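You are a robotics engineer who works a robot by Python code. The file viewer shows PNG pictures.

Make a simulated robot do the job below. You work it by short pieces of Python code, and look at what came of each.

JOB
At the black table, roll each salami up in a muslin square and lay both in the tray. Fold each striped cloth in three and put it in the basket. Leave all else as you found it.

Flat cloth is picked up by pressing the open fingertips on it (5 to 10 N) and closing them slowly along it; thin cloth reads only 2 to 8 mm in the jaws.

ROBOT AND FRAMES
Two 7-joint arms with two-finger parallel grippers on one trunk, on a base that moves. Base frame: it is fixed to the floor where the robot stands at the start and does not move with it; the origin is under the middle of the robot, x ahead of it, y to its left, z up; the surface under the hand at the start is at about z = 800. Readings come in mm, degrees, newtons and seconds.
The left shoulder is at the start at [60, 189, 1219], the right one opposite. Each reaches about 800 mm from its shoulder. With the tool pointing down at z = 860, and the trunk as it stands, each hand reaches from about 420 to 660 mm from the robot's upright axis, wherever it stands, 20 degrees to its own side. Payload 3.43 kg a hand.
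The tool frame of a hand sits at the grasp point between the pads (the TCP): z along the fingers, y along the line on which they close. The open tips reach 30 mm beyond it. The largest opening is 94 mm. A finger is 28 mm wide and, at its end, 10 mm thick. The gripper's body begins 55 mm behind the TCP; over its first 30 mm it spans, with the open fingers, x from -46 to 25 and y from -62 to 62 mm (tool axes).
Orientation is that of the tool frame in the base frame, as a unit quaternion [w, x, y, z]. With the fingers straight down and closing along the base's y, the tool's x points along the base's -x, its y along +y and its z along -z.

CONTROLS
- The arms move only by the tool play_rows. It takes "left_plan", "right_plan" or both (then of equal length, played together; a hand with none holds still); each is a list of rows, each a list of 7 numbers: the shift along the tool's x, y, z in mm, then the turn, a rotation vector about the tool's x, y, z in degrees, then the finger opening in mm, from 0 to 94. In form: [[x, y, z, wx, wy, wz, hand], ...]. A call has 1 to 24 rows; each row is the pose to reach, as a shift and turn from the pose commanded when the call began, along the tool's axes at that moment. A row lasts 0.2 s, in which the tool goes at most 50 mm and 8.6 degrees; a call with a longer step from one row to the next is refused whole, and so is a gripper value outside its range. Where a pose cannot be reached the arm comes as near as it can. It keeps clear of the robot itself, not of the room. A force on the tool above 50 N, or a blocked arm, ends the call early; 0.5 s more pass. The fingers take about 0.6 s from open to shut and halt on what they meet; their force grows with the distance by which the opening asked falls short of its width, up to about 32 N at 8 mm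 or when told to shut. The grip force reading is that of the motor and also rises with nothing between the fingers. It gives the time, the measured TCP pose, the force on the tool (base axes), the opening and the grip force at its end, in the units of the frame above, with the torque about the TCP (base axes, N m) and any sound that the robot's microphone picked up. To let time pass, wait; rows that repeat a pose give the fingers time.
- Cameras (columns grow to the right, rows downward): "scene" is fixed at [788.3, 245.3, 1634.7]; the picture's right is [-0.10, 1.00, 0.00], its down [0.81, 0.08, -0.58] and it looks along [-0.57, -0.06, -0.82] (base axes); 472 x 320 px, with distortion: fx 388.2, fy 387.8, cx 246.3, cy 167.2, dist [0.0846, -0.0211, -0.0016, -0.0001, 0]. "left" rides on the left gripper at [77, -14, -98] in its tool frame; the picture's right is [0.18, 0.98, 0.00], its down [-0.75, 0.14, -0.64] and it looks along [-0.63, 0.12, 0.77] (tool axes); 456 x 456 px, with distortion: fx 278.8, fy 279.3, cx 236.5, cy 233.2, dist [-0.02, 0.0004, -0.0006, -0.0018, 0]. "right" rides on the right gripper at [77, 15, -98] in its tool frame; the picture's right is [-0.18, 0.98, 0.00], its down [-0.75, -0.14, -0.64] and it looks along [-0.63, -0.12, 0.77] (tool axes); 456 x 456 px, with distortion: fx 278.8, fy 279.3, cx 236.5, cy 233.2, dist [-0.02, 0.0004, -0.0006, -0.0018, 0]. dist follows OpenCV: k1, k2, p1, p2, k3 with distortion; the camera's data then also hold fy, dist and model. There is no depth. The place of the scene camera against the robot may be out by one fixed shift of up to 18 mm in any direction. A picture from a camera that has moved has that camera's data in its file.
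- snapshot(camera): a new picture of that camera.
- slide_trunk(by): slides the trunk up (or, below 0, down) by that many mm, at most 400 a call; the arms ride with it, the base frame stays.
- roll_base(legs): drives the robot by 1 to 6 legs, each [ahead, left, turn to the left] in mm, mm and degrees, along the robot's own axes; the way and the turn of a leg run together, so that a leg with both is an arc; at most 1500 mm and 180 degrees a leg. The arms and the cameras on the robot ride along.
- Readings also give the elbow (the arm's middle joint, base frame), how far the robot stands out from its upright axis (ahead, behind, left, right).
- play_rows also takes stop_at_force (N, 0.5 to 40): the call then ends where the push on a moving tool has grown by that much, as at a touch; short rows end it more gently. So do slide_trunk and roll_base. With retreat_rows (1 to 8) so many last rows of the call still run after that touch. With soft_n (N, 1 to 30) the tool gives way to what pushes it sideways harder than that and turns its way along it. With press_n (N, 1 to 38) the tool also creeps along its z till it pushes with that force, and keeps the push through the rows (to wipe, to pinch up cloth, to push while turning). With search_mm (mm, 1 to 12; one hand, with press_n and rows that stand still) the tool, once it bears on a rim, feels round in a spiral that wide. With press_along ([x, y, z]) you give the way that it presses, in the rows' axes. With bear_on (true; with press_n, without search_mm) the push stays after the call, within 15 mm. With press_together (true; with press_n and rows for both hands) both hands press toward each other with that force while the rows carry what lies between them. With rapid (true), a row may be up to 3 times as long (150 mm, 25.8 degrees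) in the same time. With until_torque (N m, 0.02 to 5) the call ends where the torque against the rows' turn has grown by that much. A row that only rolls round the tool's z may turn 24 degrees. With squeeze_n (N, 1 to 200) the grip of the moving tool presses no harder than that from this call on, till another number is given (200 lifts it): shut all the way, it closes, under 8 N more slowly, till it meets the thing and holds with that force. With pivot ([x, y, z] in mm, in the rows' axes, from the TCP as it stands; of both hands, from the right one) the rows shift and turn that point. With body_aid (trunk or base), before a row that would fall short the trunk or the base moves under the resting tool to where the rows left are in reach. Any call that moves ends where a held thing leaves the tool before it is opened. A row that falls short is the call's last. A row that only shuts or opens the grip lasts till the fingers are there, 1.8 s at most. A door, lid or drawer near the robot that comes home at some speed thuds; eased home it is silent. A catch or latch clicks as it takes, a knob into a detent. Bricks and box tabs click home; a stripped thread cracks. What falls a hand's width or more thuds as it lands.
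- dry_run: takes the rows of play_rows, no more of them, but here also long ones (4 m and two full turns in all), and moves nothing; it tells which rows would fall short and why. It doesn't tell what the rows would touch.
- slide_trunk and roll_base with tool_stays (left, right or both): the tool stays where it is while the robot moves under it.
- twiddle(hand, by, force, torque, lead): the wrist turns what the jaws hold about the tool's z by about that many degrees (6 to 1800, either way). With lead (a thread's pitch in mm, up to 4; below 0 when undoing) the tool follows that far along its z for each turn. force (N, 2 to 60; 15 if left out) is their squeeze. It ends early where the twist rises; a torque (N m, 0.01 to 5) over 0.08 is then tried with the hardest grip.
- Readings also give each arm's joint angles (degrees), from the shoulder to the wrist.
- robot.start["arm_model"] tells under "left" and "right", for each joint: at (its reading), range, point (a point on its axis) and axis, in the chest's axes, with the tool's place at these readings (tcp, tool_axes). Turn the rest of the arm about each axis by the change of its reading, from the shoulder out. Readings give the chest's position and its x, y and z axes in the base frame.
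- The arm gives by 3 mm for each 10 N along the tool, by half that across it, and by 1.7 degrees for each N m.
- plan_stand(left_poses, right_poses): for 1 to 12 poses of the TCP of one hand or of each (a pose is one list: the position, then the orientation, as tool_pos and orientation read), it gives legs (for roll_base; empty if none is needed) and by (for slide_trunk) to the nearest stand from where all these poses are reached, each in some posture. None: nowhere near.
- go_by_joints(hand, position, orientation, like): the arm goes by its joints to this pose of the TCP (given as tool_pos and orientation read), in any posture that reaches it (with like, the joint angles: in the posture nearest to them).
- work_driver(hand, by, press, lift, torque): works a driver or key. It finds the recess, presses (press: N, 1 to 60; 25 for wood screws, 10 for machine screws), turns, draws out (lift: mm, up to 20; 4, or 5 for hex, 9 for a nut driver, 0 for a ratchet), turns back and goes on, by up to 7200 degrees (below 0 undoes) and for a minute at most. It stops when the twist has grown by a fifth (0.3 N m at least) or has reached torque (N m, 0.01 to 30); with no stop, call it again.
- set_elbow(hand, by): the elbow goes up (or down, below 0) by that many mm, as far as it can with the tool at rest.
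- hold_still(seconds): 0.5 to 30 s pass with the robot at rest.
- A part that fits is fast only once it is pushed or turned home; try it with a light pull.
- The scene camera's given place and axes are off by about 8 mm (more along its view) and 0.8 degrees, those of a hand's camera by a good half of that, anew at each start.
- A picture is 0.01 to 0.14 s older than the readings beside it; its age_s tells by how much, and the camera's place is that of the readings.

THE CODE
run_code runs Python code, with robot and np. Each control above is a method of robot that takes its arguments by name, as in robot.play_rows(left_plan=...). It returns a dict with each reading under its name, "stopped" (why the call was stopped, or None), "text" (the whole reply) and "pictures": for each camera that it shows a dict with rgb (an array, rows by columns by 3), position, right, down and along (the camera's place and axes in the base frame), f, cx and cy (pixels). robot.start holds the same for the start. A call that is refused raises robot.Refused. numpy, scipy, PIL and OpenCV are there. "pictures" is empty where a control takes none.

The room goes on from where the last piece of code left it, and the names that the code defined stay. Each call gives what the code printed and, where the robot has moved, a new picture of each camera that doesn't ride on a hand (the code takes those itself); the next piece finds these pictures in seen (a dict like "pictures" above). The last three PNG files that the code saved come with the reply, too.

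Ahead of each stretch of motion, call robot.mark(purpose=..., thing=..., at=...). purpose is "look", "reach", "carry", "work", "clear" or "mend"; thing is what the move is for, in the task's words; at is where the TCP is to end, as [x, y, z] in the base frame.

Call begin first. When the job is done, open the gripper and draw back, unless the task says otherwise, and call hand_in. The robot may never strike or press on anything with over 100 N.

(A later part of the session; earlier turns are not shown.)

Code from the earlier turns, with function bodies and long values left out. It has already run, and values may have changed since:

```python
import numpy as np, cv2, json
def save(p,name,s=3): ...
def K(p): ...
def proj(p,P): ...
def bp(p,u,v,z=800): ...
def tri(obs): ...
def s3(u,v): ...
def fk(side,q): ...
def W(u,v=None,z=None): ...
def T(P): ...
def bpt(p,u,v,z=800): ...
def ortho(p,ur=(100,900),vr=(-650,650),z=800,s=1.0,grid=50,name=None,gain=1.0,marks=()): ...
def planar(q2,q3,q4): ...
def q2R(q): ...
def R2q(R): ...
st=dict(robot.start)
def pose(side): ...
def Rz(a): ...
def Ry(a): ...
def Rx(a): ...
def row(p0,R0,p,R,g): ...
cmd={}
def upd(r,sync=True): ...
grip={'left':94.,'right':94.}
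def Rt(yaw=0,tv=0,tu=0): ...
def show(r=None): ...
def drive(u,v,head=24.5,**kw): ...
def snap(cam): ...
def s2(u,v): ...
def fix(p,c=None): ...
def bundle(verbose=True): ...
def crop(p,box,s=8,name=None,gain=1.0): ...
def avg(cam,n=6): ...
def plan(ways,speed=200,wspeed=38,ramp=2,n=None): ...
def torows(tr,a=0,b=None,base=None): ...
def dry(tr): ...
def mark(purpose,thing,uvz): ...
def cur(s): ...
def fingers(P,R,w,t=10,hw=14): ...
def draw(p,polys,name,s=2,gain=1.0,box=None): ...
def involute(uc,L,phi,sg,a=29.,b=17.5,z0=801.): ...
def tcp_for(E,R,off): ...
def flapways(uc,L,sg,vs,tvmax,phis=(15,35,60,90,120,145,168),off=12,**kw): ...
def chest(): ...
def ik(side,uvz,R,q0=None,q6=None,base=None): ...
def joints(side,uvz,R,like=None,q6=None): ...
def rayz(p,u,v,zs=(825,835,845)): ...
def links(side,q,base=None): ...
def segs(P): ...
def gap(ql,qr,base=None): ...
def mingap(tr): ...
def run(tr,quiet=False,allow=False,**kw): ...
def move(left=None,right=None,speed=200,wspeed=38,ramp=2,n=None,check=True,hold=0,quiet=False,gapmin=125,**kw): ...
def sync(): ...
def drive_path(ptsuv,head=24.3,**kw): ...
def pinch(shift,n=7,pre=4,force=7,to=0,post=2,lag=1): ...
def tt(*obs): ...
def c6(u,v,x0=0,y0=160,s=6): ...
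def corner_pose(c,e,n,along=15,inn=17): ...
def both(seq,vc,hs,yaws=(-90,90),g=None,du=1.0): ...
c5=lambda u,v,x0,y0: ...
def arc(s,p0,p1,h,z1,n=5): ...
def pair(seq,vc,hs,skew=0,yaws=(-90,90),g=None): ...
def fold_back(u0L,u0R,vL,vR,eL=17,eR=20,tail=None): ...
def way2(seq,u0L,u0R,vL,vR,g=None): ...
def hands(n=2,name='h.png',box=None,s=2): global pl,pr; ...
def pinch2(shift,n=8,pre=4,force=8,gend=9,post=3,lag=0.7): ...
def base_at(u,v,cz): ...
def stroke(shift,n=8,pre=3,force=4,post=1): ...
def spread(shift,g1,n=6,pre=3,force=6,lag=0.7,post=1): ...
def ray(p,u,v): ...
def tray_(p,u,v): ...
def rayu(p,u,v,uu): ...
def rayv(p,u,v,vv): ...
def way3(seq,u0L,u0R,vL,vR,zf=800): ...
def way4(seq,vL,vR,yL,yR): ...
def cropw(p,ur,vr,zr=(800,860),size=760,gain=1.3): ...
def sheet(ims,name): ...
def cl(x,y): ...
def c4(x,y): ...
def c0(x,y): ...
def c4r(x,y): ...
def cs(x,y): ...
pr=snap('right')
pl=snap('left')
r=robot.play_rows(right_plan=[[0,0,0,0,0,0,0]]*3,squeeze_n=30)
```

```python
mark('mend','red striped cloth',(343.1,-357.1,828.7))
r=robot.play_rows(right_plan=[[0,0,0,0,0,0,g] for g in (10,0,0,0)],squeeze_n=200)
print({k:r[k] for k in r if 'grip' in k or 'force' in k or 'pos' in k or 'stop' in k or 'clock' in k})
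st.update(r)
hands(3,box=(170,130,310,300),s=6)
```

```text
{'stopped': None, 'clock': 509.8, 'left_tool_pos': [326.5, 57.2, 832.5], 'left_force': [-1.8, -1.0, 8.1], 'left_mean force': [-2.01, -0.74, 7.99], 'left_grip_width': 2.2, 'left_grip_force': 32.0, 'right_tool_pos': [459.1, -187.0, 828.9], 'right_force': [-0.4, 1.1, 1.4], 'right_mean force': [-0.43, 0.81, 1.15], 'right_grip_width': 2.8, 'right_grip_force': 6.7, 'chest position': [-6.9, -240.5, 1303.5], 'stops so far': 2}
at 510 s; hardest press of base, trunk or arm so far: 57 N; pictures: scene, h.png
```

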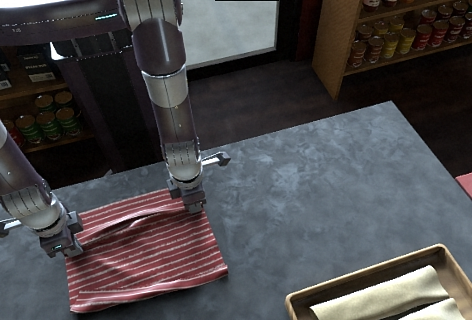

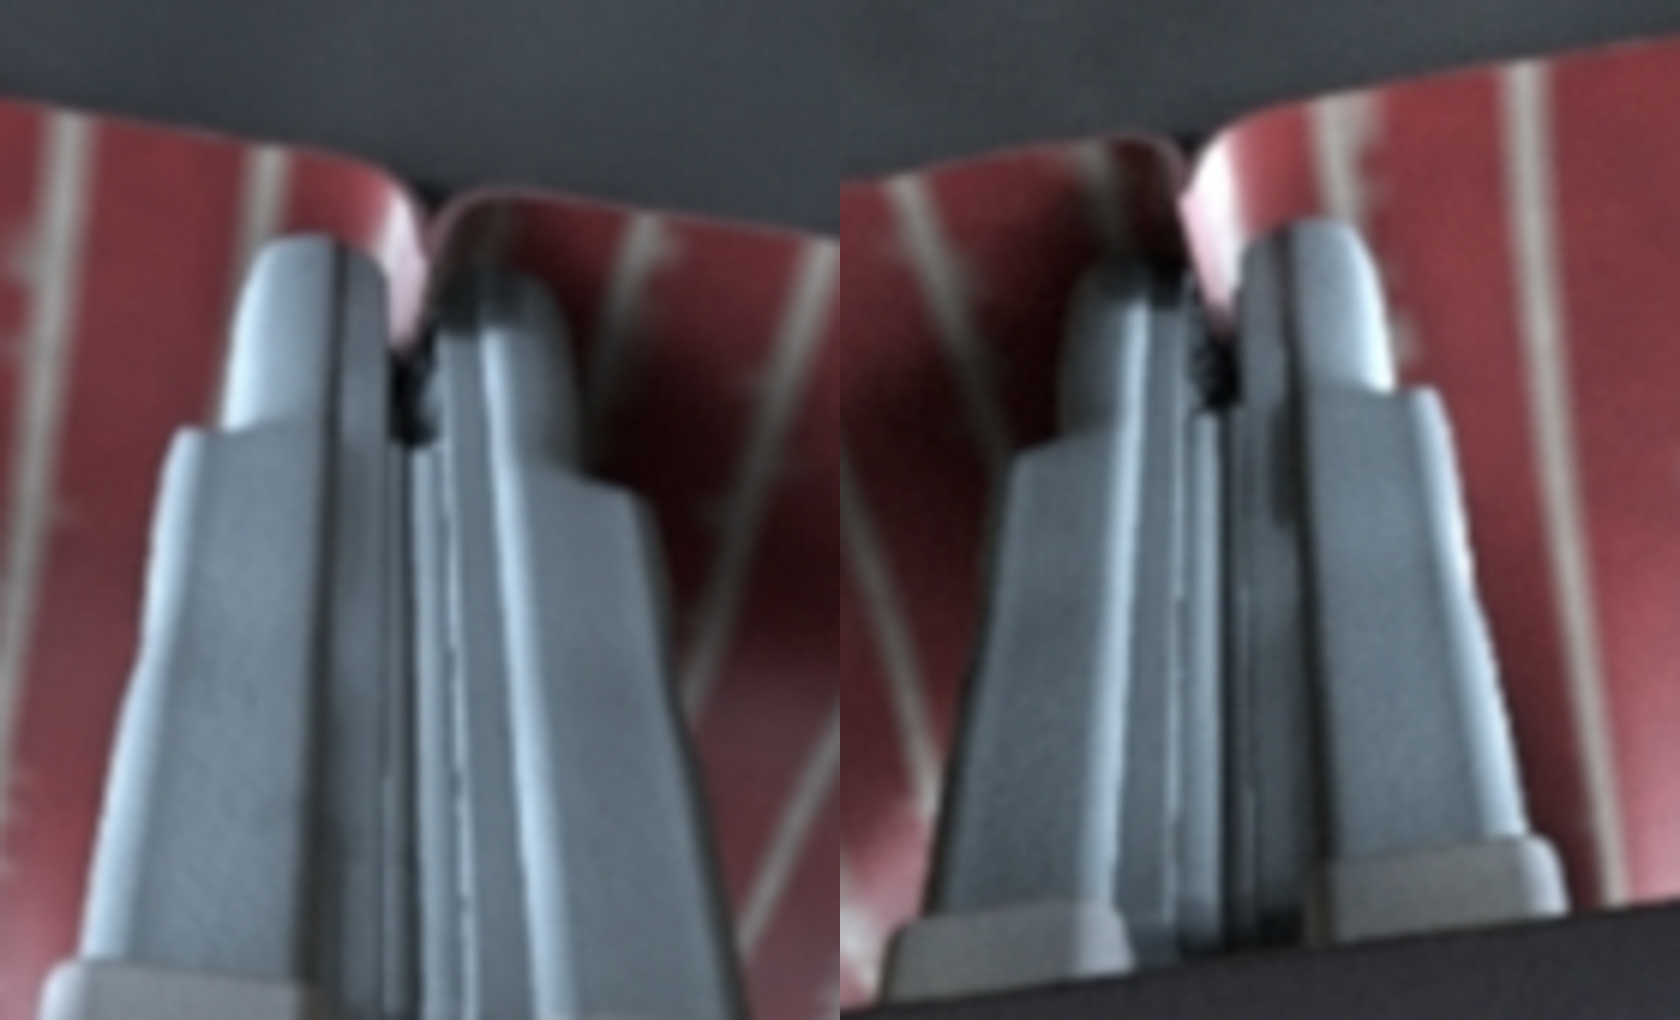

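```python
print(r['text'])
c=sync.__code__; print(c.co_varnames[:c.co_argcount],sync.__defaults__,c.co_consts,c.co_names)
c=move.__code__; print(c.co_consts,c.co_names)
c=run.__code__; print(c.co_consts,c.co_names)
```

```text
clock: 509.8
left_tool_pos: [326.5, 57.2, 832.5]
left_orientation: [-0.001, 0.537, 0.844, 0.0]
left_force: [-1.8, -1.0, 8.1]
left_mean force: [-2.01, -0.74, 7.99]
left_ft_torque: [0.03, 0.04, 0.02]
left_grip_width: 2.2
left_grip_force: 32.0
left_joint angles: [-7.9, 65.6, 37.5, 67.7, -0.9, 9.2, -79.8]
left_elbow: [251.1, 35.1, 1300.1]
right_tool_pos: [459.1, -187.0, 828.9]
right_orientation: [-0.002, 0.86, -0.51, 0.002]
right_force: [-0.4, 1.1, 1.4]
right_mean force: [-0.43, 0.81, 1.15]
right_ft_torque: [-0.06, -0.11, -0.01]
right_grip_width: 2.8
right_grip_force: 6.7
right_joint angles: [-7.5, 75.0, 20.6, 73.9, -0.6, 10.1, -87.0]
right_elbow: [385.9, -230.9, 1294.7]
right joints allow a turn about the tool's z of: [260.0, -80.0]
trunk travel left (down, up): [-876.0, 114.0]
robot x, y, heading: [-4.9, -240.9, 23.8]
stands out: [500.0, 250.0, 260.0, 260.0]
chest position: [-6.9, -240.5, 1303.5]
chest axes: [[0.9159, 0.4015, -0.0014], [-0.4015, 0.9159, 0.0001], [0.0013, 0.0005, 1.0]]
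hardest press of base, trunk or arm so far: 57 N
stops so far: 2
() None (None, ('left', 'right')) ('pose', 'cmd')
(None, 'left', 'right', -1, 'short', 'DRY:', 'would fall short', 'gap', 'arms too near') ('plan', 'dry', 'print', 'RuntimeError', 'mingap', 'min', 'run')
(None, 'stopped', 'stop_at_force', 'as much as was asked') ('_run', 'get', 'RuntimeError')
at 510 s; hardest press of base, trunk or arm so far: 57 N; pictures: none, as the robot has not moved
```

```python
p,R=cmd['right']; cmd['right']=(np.array([459.1,-187.0,828.3]),R)
mark('carry','red striped cloth',(401,-151,1122))
L0=cur('left'); R0=cur('right'); print(L0,R0)
r=move(left=[((L0[0]+2,L0[1]-2,865),Rt(-89,0),0)],right=[((R0[0]+2,R0[1]-2,861),Rt(95,0),0)],speed=60,ramp=1,squeeze_n=200)
hands(3)
```

```text
[321.53527722 -80.54071408 830.1000048 ] [ 343.34896735 -357.56579342  828.3       ]
left uvz [323.2 -82.6 864. ] z-axis [-0.  0. -1.] F [-0.1  0.1  0. ] w 2.2 gf 32.2 q [ -8  59  38  73   0  10 -80]
right uvz [ 343.6 -359.1  858.6] z-axis [-0.01  0.   -1.  ] F [-0.4  0.6 -0.6] w 2.8 gf 6.4 q [ -7  69  21  78   1  11 -89]
base [-102. -218.] 23.8 chest z 1303.5 t 511.1
   left joints allow a turn about the tool's z of : [90.0, -250.0]
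   right joints allow a turn about the tool's z of : [260.0, -80.0]
   hardest press of base, trunk or arm so far : 57 N
   stops so far : 2
at 511 s; hardest press of base, trunk or arm so far: 57 N; pictures: scene, h.png
```

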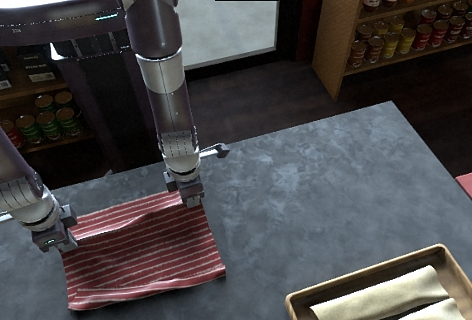

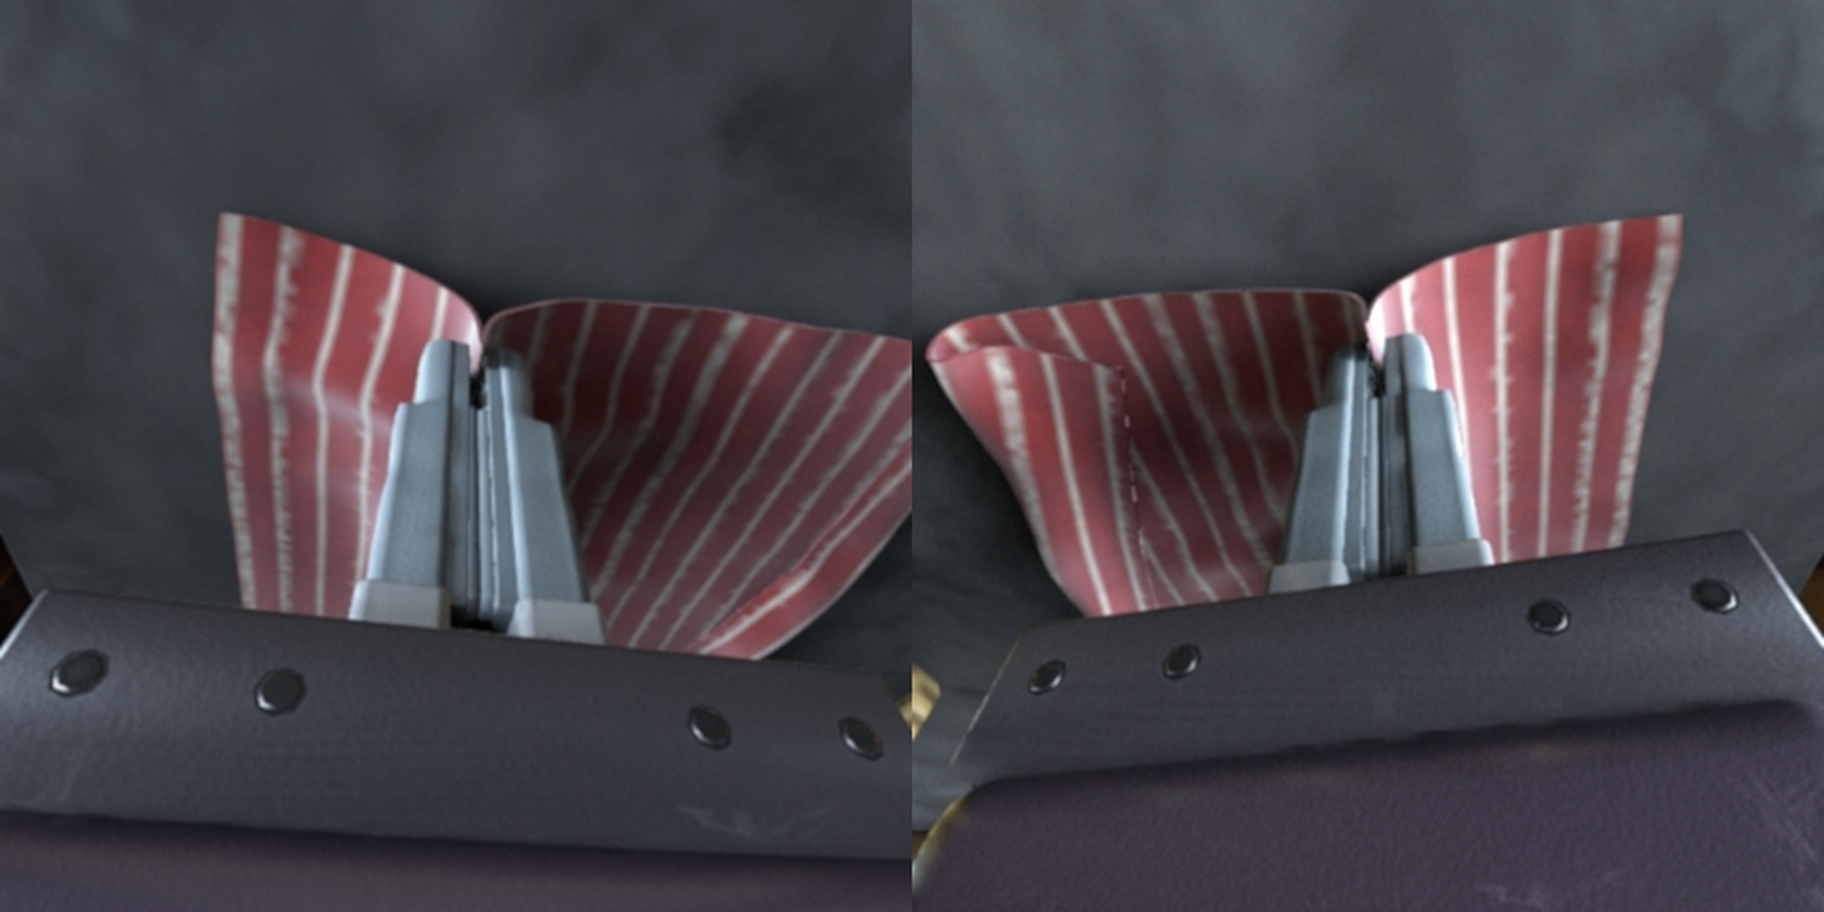

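```python
sync()
mark('carry','red striped cloth',(401,-151,1122))
L=[((335,-92,940),Rt(-89,-3),0),((372,-126,1050),Rt(-90,-7),0),((401,-151,1122),Rt(-90,-10),0)]
Rr=[((353,-368.5,936),Rt(94,-3),0),((385,-402.7,1046),Rt(92,-7),0),((411,-428,1118),Rt(90,-10),0)]
r=move(left=L,right=Rr,speed=130)
hands(3)
```

```text
left uvz [ 401.  -151.6 1122. ] z-axis [ 0.17 -0.   -0.99] F [-0.5  0.3  0.1] w 2.2 gf 31.8 q [-16  28  27  84  -5  32 -70]
right uvz [ 411.4 -428.9 1117.3] z-axis [ 0.17  0.   -0.98] F [-0.3  0.6 -0.8] w 2.8 gf 7.0 q [  3  34  14  95   1  27 -94]
base [-102. -218.] 23.8 chest z 1303.3 t 514.2
   left joints allow a turn about the tool's z of : [100.0, -240.0]
   right joints allow a turn about the tool's z of : [260.0, -70.0]
   hardest press of base, trunk or arm so far : 57 N
   stops so far : 2
at 515 s; hardest press of base, trunk or arm so far: 57 N; pictures: scene, h.png
```

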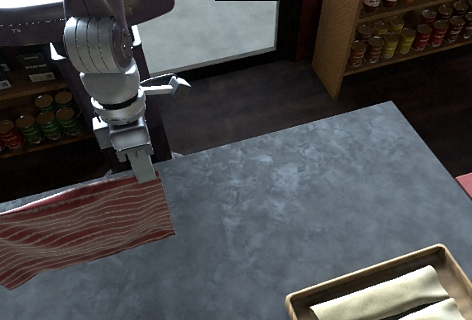

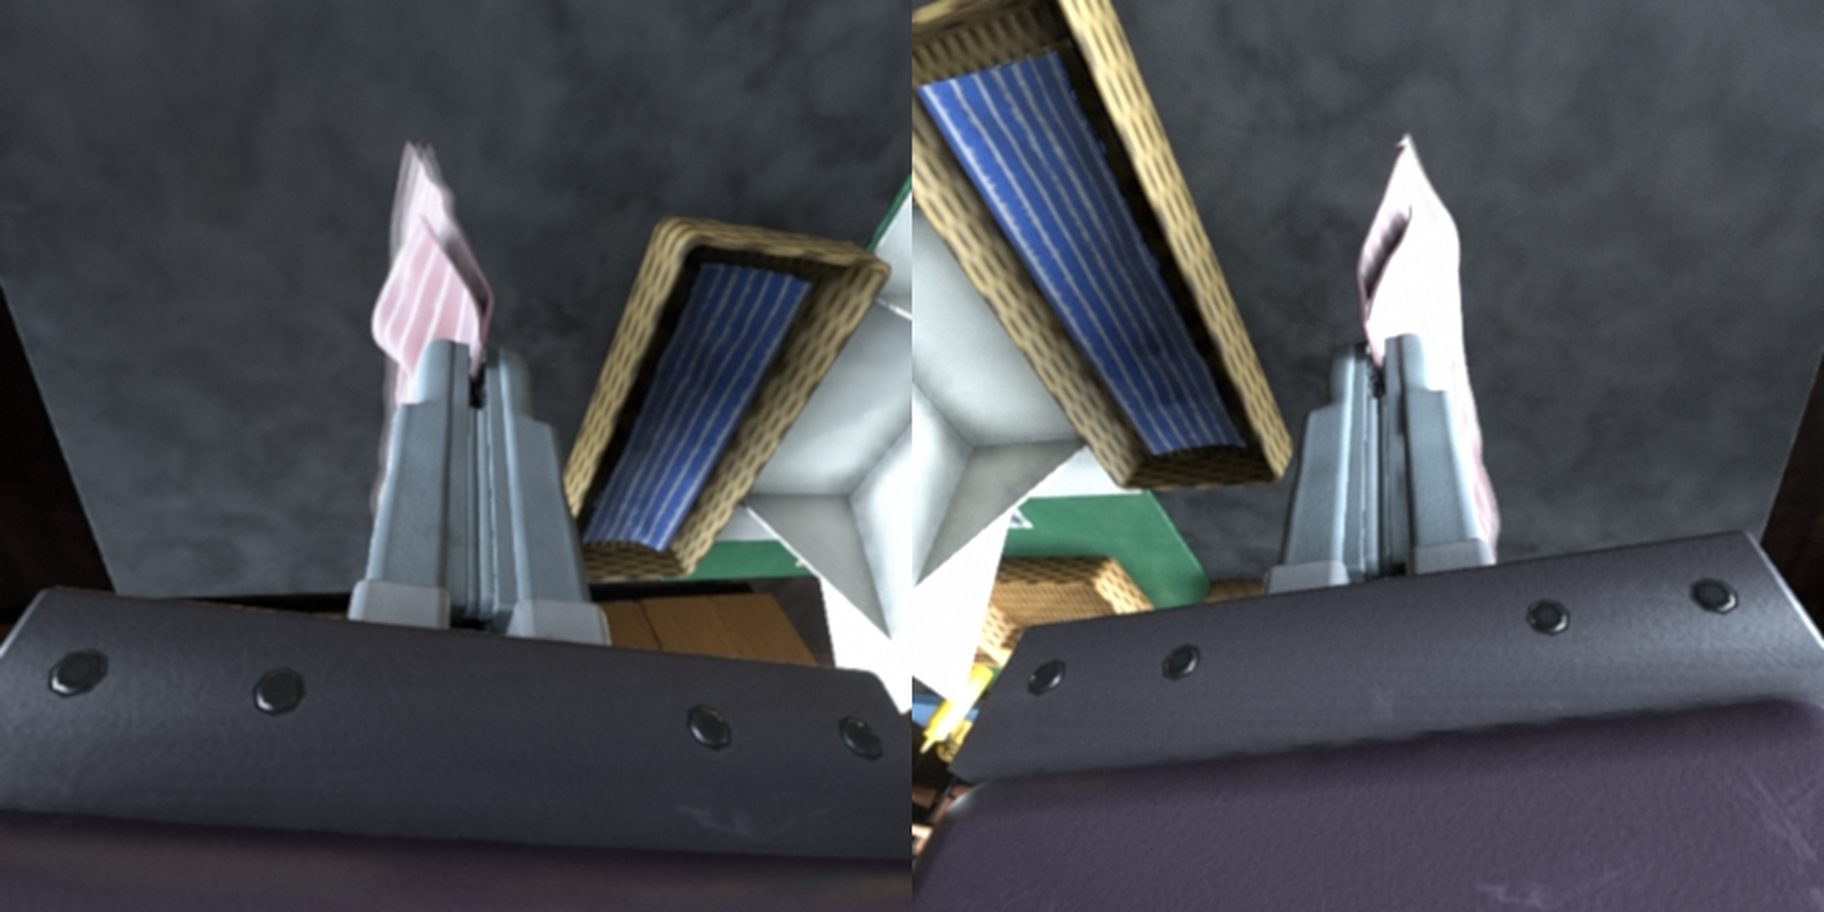

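```python
ps=avg('scene',4)
crop(ps,(0,150,200,310),6,'s.png',1.8)
hands(4,box=(160,50,320,290),s=5)
```

```text
at 515 s; hardest press of base, trunk or arm so far: 57 N; pictures: s.png, h.png
```

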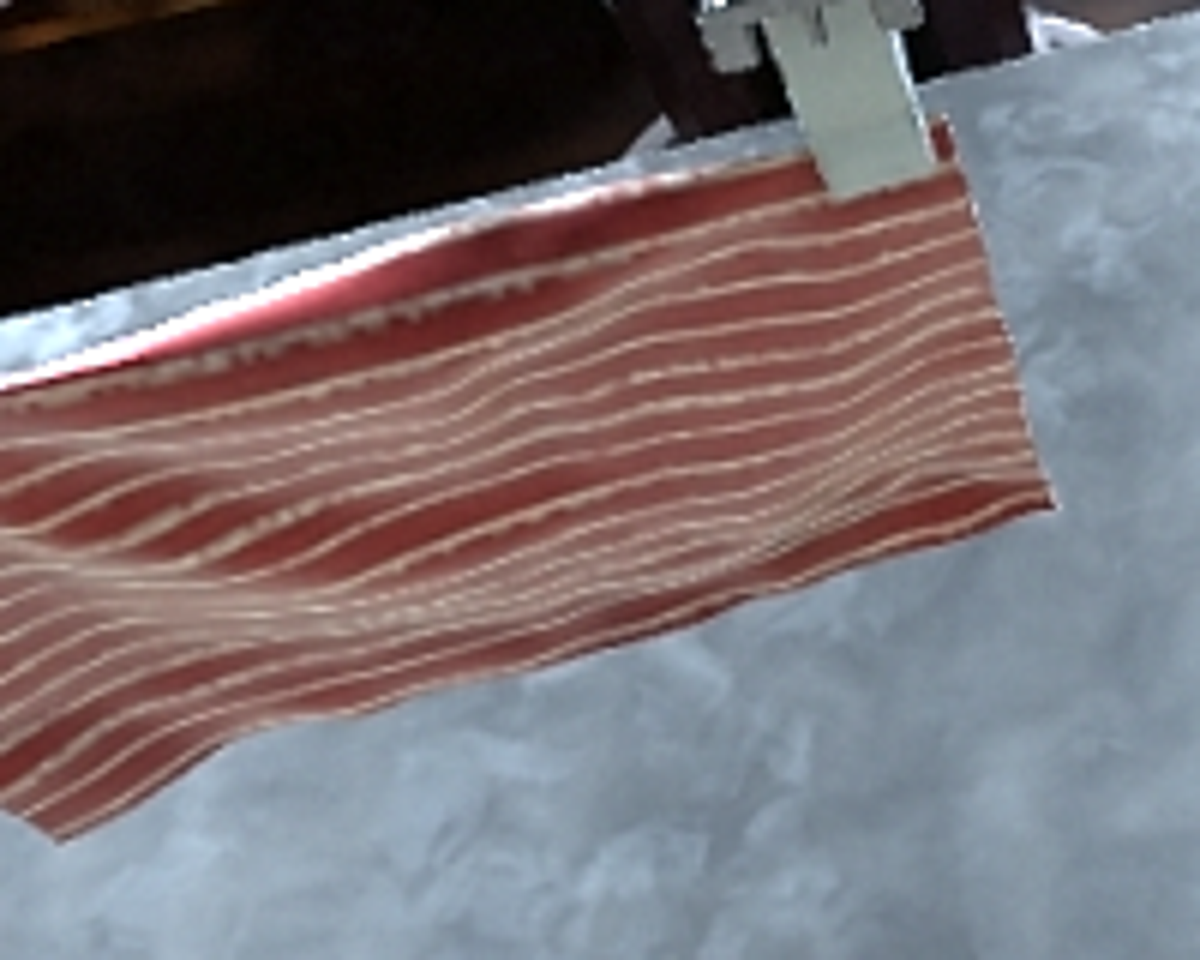

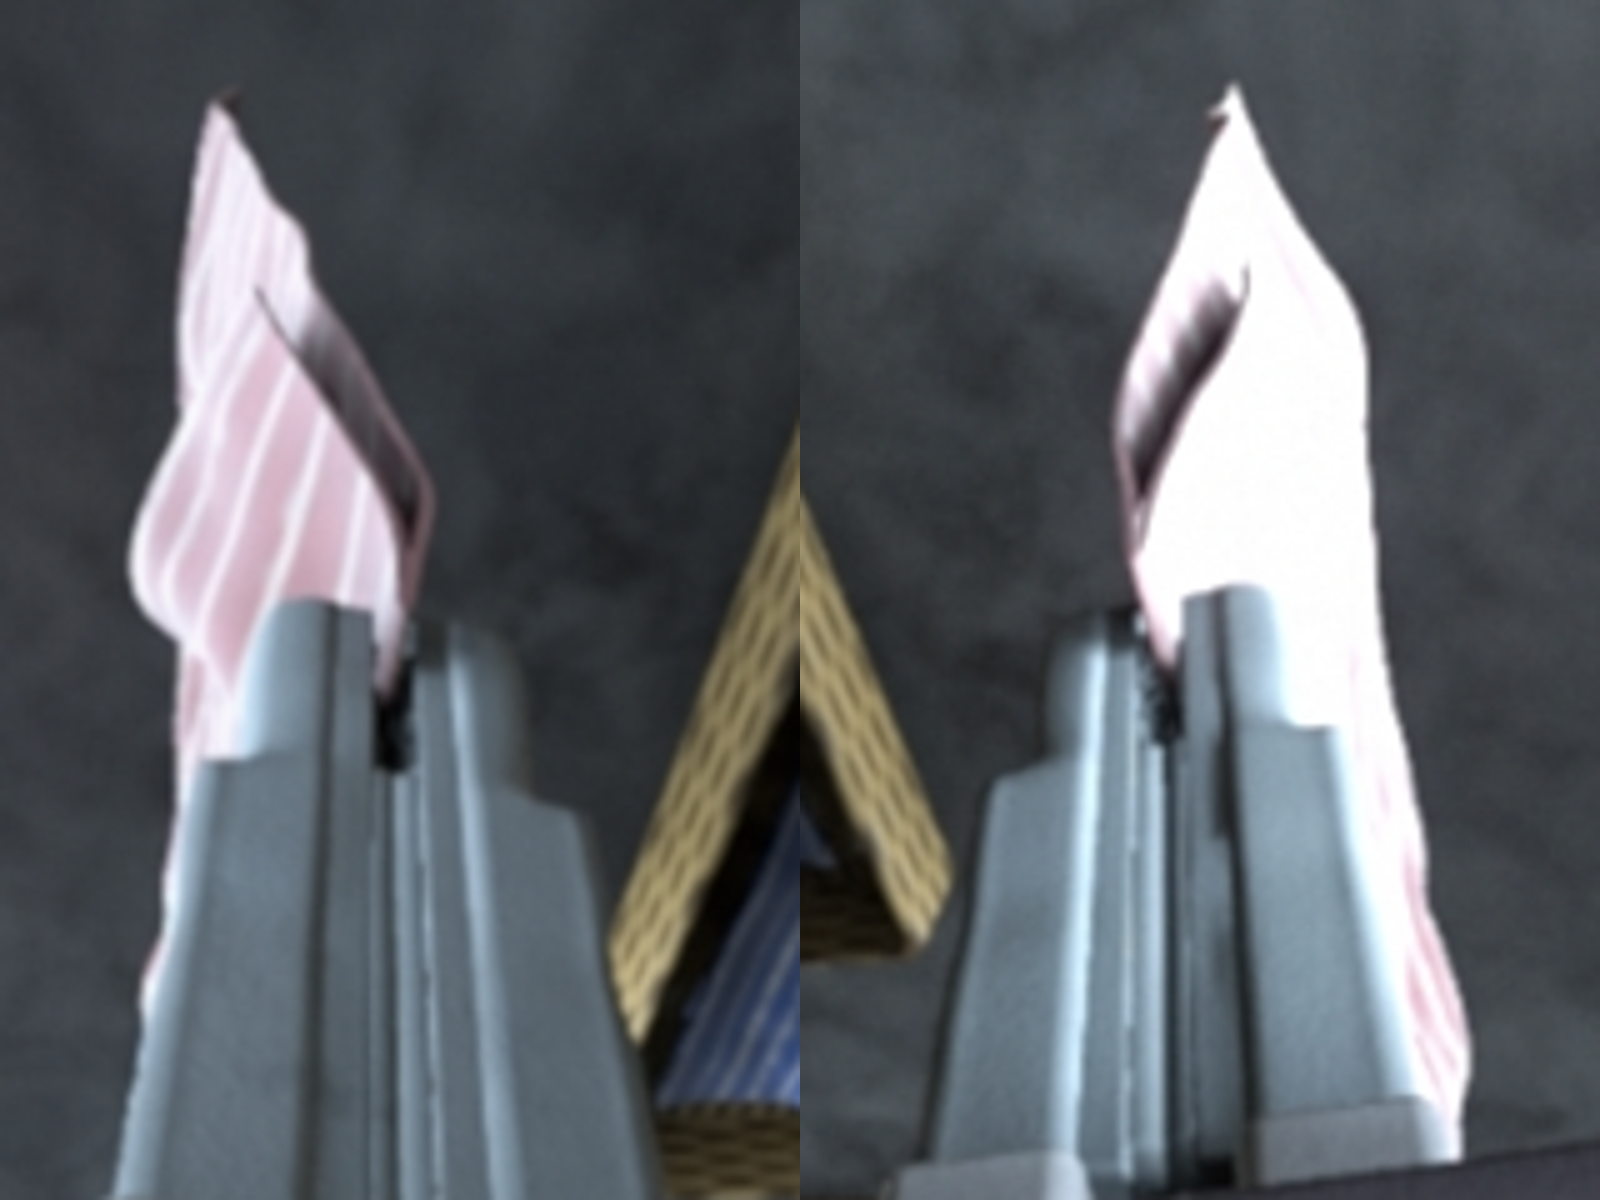

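```python
try:
    print(tt((ps,175.5,234.2),(pl,207.6,68.4)))
except Exception as e: print('a',e)
try:
    print(tt((ps,10,290),(pr,160+433/5,50+82/5)))
except Exception as e: print('b',e)
print(rayz(pl,207.6,68.4,(860,870,880,890)))
print(rayz(pr,160+433/5,50+82/5,(860,870,880,890)))
```

```text
(array([ 407.8, -134.8,  869.7]), [array([ 0.4, -0. ]), array([-0.2,  0.8])])
(array([ 432.4, -451.9,  891.3]), [array([-1.6,  1.7]), array([2.7, 2.4])])
[[409.0, -135.8], [407.9, -134.0], [406.8, -132.2], [405.8, -130.4]]
[[440.2, -449.5], [438.5, -451.1], [436.8, -452.7], [435.0, -454.3]]
at 515 s; hardest press of base, trunk or arm so far: 57 N; pictures: none, as the robot has not moved
```

```python
mark('carry','red striped cloth',(632,-211,1122))
r=drive(126,-281,head=24.2)
print(cur('left'),cur('right'))
hands(3)
```

```text
left uvz [ 628.6 -210.3 1121.6] z-axis [ 0.17 -0.   -0.99] F [-1.1 -0.4  0.1] w 2.2 gf 32.0 q [-16  27  28  84  -5  31 -70]
right uvz [ 641.4 -488.  1117.1] z-axis [ 0.17  0.   -0.98] F [-0.5  0.7 -0.8] w 2.8 gf 6.6 q [  3  34  14  95   1  27 -94]
base [ 119. -281.] 24.1 chest z 1303.3 t 517.7
   hardest press of base, trunk or arm so far : 57 N
   stops so far : 2
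[ 628.62574345 -210.263346   1121.6       ] [ 641.37945167 -487.95877795 1117.1       ]
at 519 s; hardest press of base, trunk or arm so far: 57 N; pictures: scene, h.png
```

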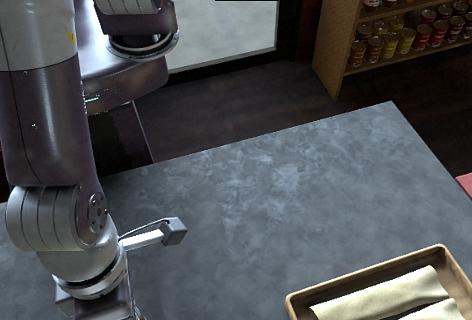

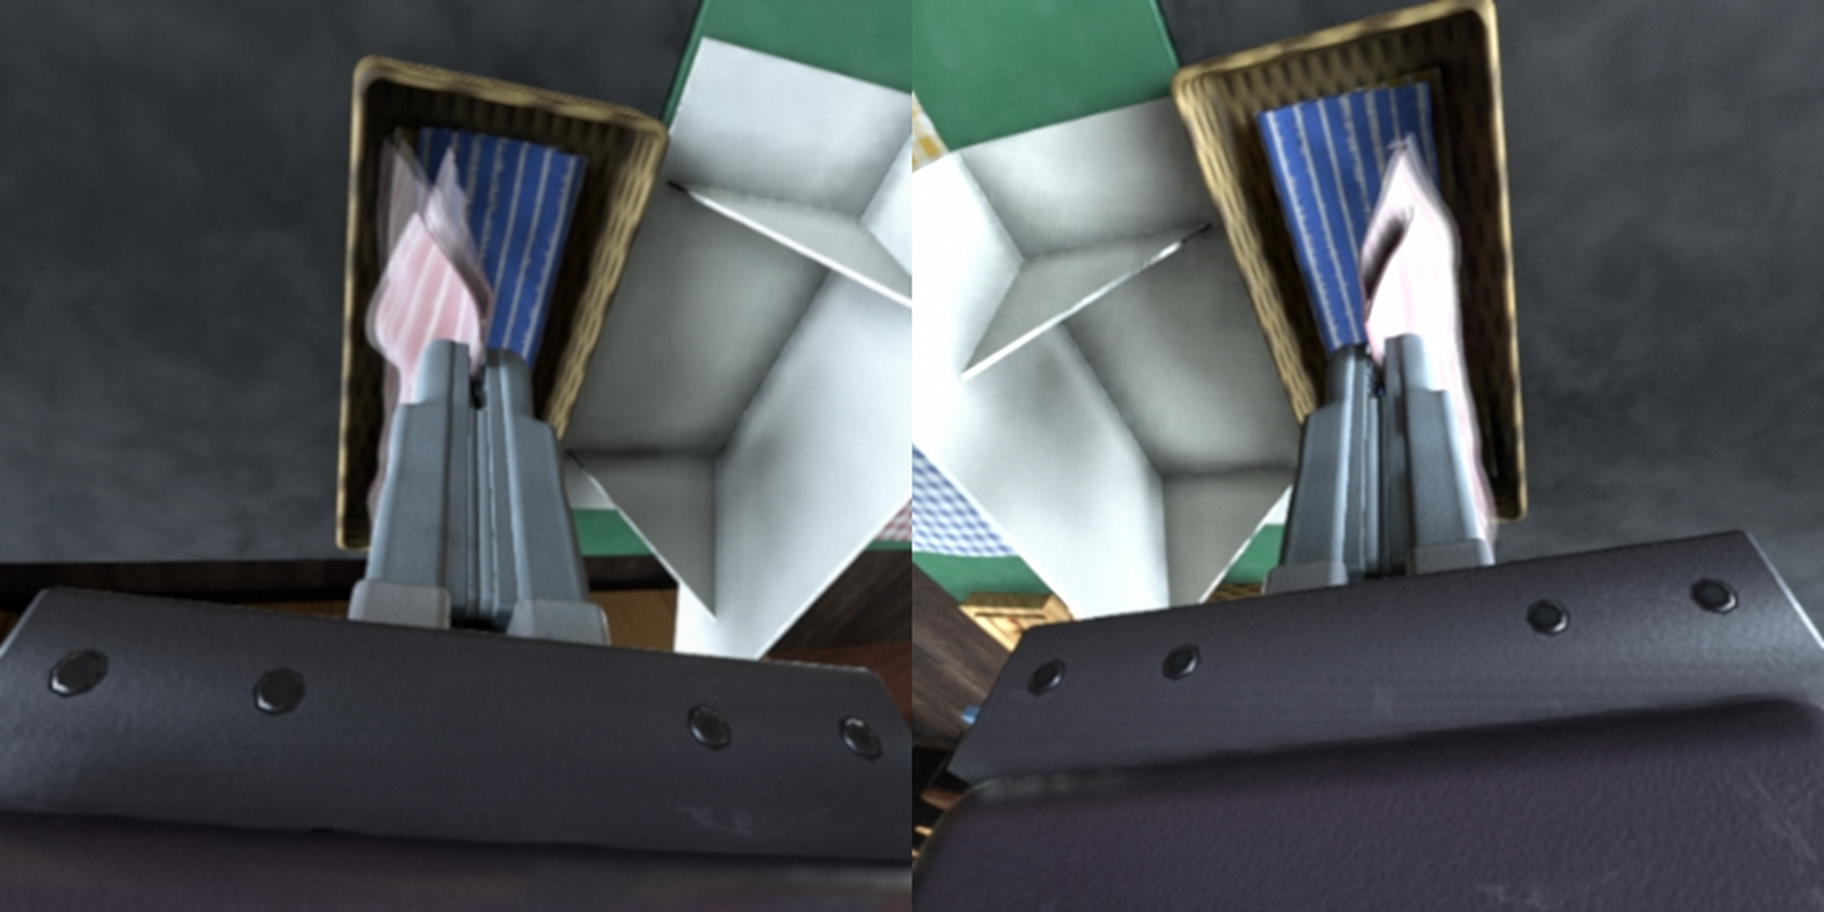

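```python
hands(4)
a=ortho(fix(pl),(580,830),(-600,-130),825,2.4,50,'a.png',gain=1.6)
b=ortho(fix(pr),(580,830),(-600,-130),821,2.4,50,'b.png',gain=1.6)
```

```text
at 520 s; hardest press of base, trunk or arm so far: 57 N; pictures: h.png, a.png, b.png
```

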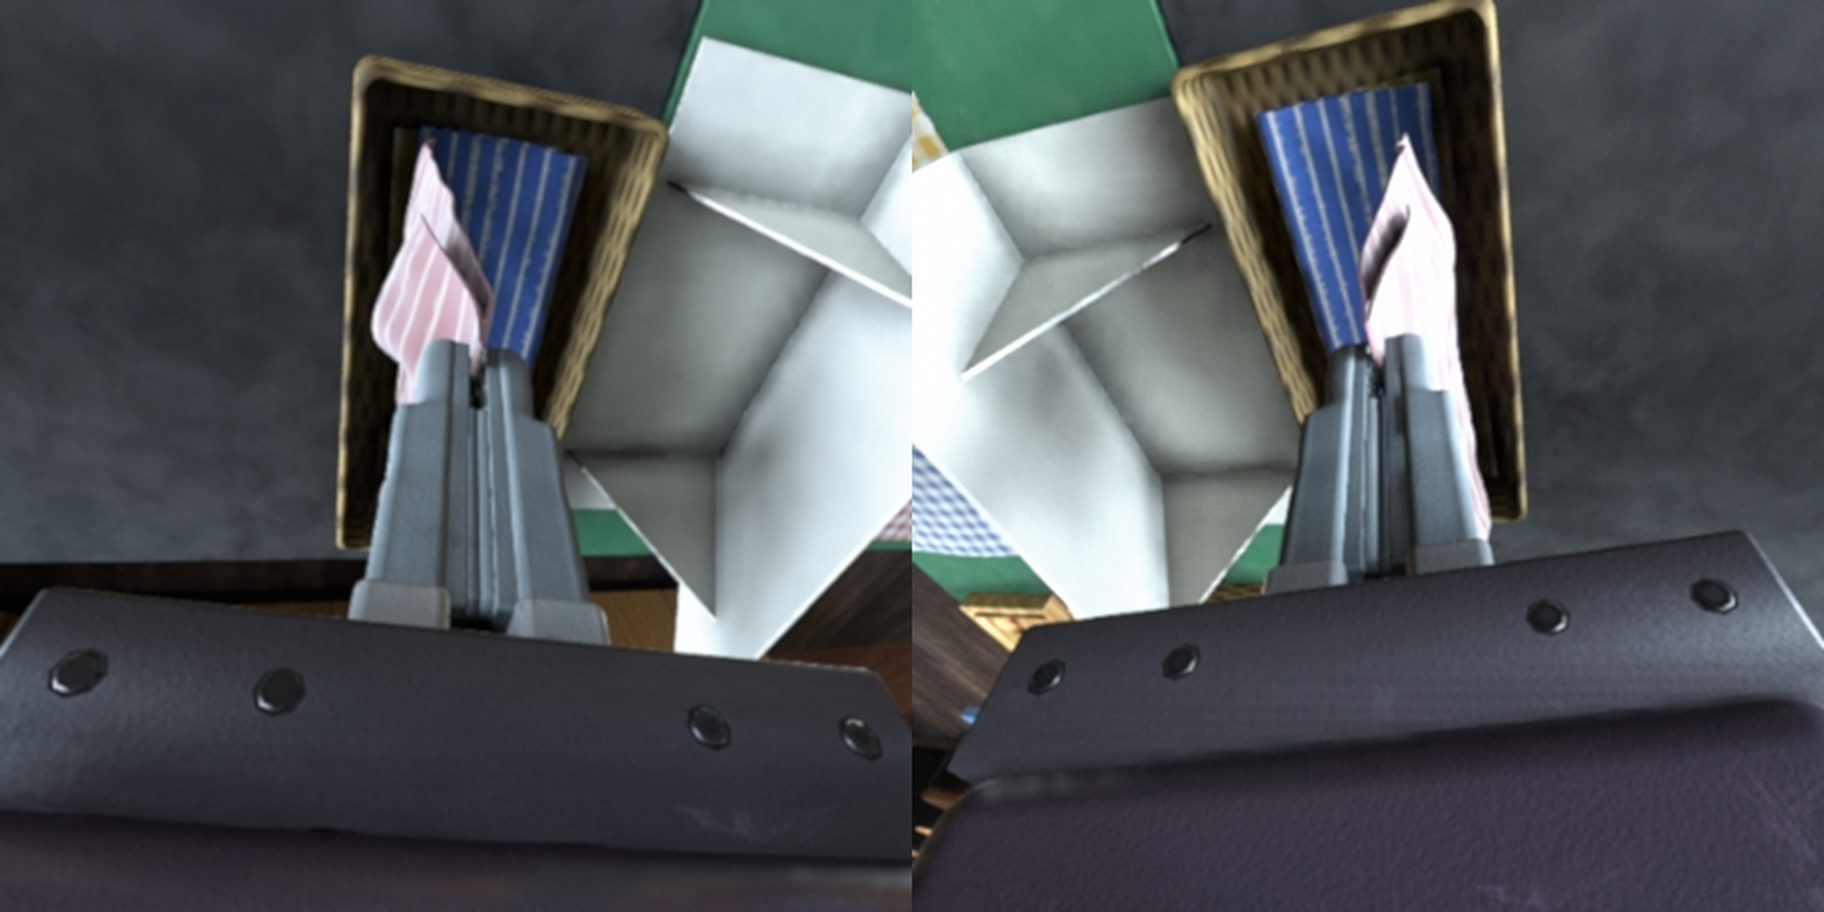

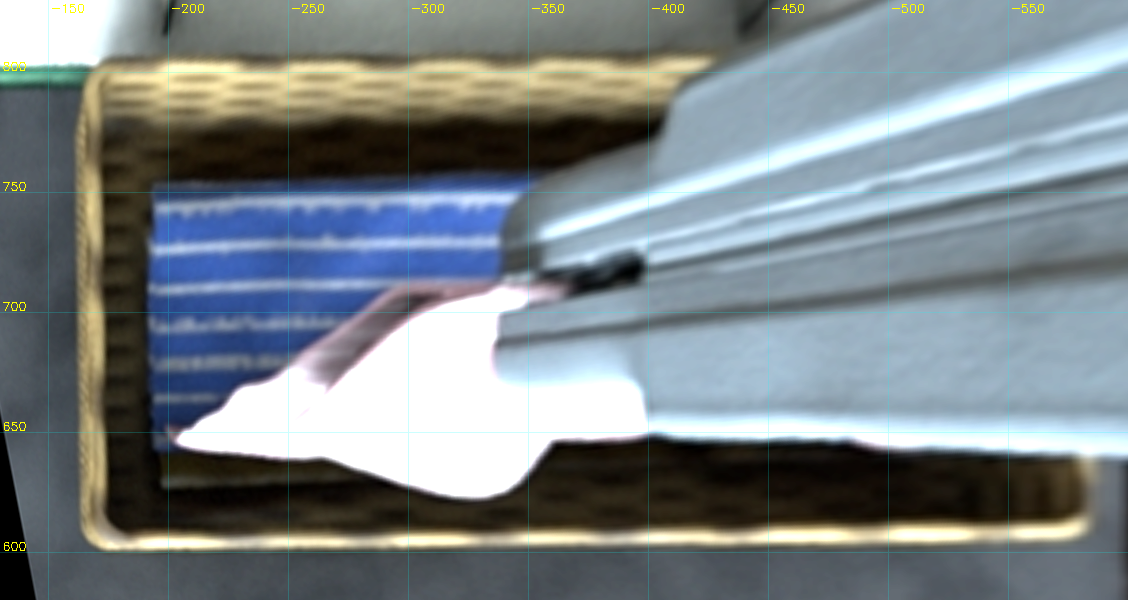

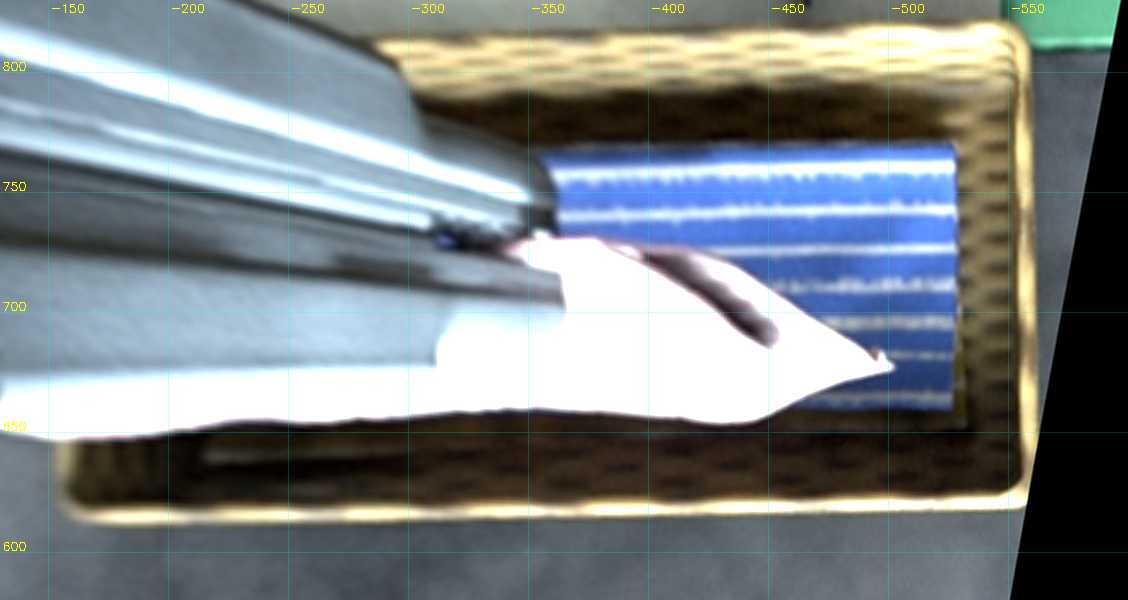

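```python
seq=[(-4,232,10),(2,212,10),(20,196,11),(54,166,13),(92,125,15),(113,102,15),(119,95,15)]
w=way3(seq,641,655,-222,-499,825)
print(type(w))
try:
    Lw,Rw=w
except Exception as e:
    Lw,Rw=w['left'],w['right']
if isinstance(Lw,str): Lw,Rw=w['left'],w['right']
for a,b in zip(Lw,Rw): print(np.round(a[0],1),a[2],np.round(b[0],1),b[2])
```

```text
<class 'list'>
[ 631.8 -222.  1088.5] None [ 645.8 -499.  1084.5] None
[ 637.8 -222.  1068.5] None [ 651.8 -499.  1064.5] None
[ 655.3 -222.  1052.4] None [ 669.3 -499.  1048.4] None
[ 688.3 -222.  1022.2] None [ 702.3 -499.  1018.2] None
[ 725.2 -222.   981. ] None [ 739.2 -499.   977. ] None
[ 746.2 -222.   958. ] None [ 760.2 -499.   954. ] None
[ 752.2 -222.   951. ] None [ 766.2 -499.   947. ] None
at 520 s; hardest press of base, trunk or arm so far: 57 N; pictures: none, as the robot has not moved
```

```python
mark('work','red striped cloth',(752,-222,951))
r=move(left=Lw,right=Rw,speed=100)
hands(4)
a=ortho(fix(pl),(580,830),(-600,-130),829,2.4,50,'a.png',gain=1.3)
b=ortho(fix(pr),(580,830),(-600,-130),825,2.4,50,'b.png',gain=1.3)
```

```text
left uvz [ 752.2 -221.9  950.9] z-axis [ 0.26 -0.   -0.97] F [-0.9  0.2  0.4] w 2.2 gf 32.4 q [-14  74  16  44  -7  31 -71]
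right uvz [ 766.3 -498.5  947.2] z-axis [ 0.26 -0.   -0.97] F [-1.   1.  -0.7] w 2.8 gf 6.6 q [  3  78   7  52   2  28 -95]
base [ 119. -281.] 24.1 chest z 1303.3 t 523.0
   left joints allow a turn about the tool's z of : [100.0, -240.0]
   right joints allow a turn about the tool's z of : [260.0, -70.0]
   hardest press of base, trunk or arm so far : 57 N
   stops so far : 2
at 523 s; hardest press of base, trunk or arm so far: 57 N; pictures: scene, h.png, a.png, b.png
```

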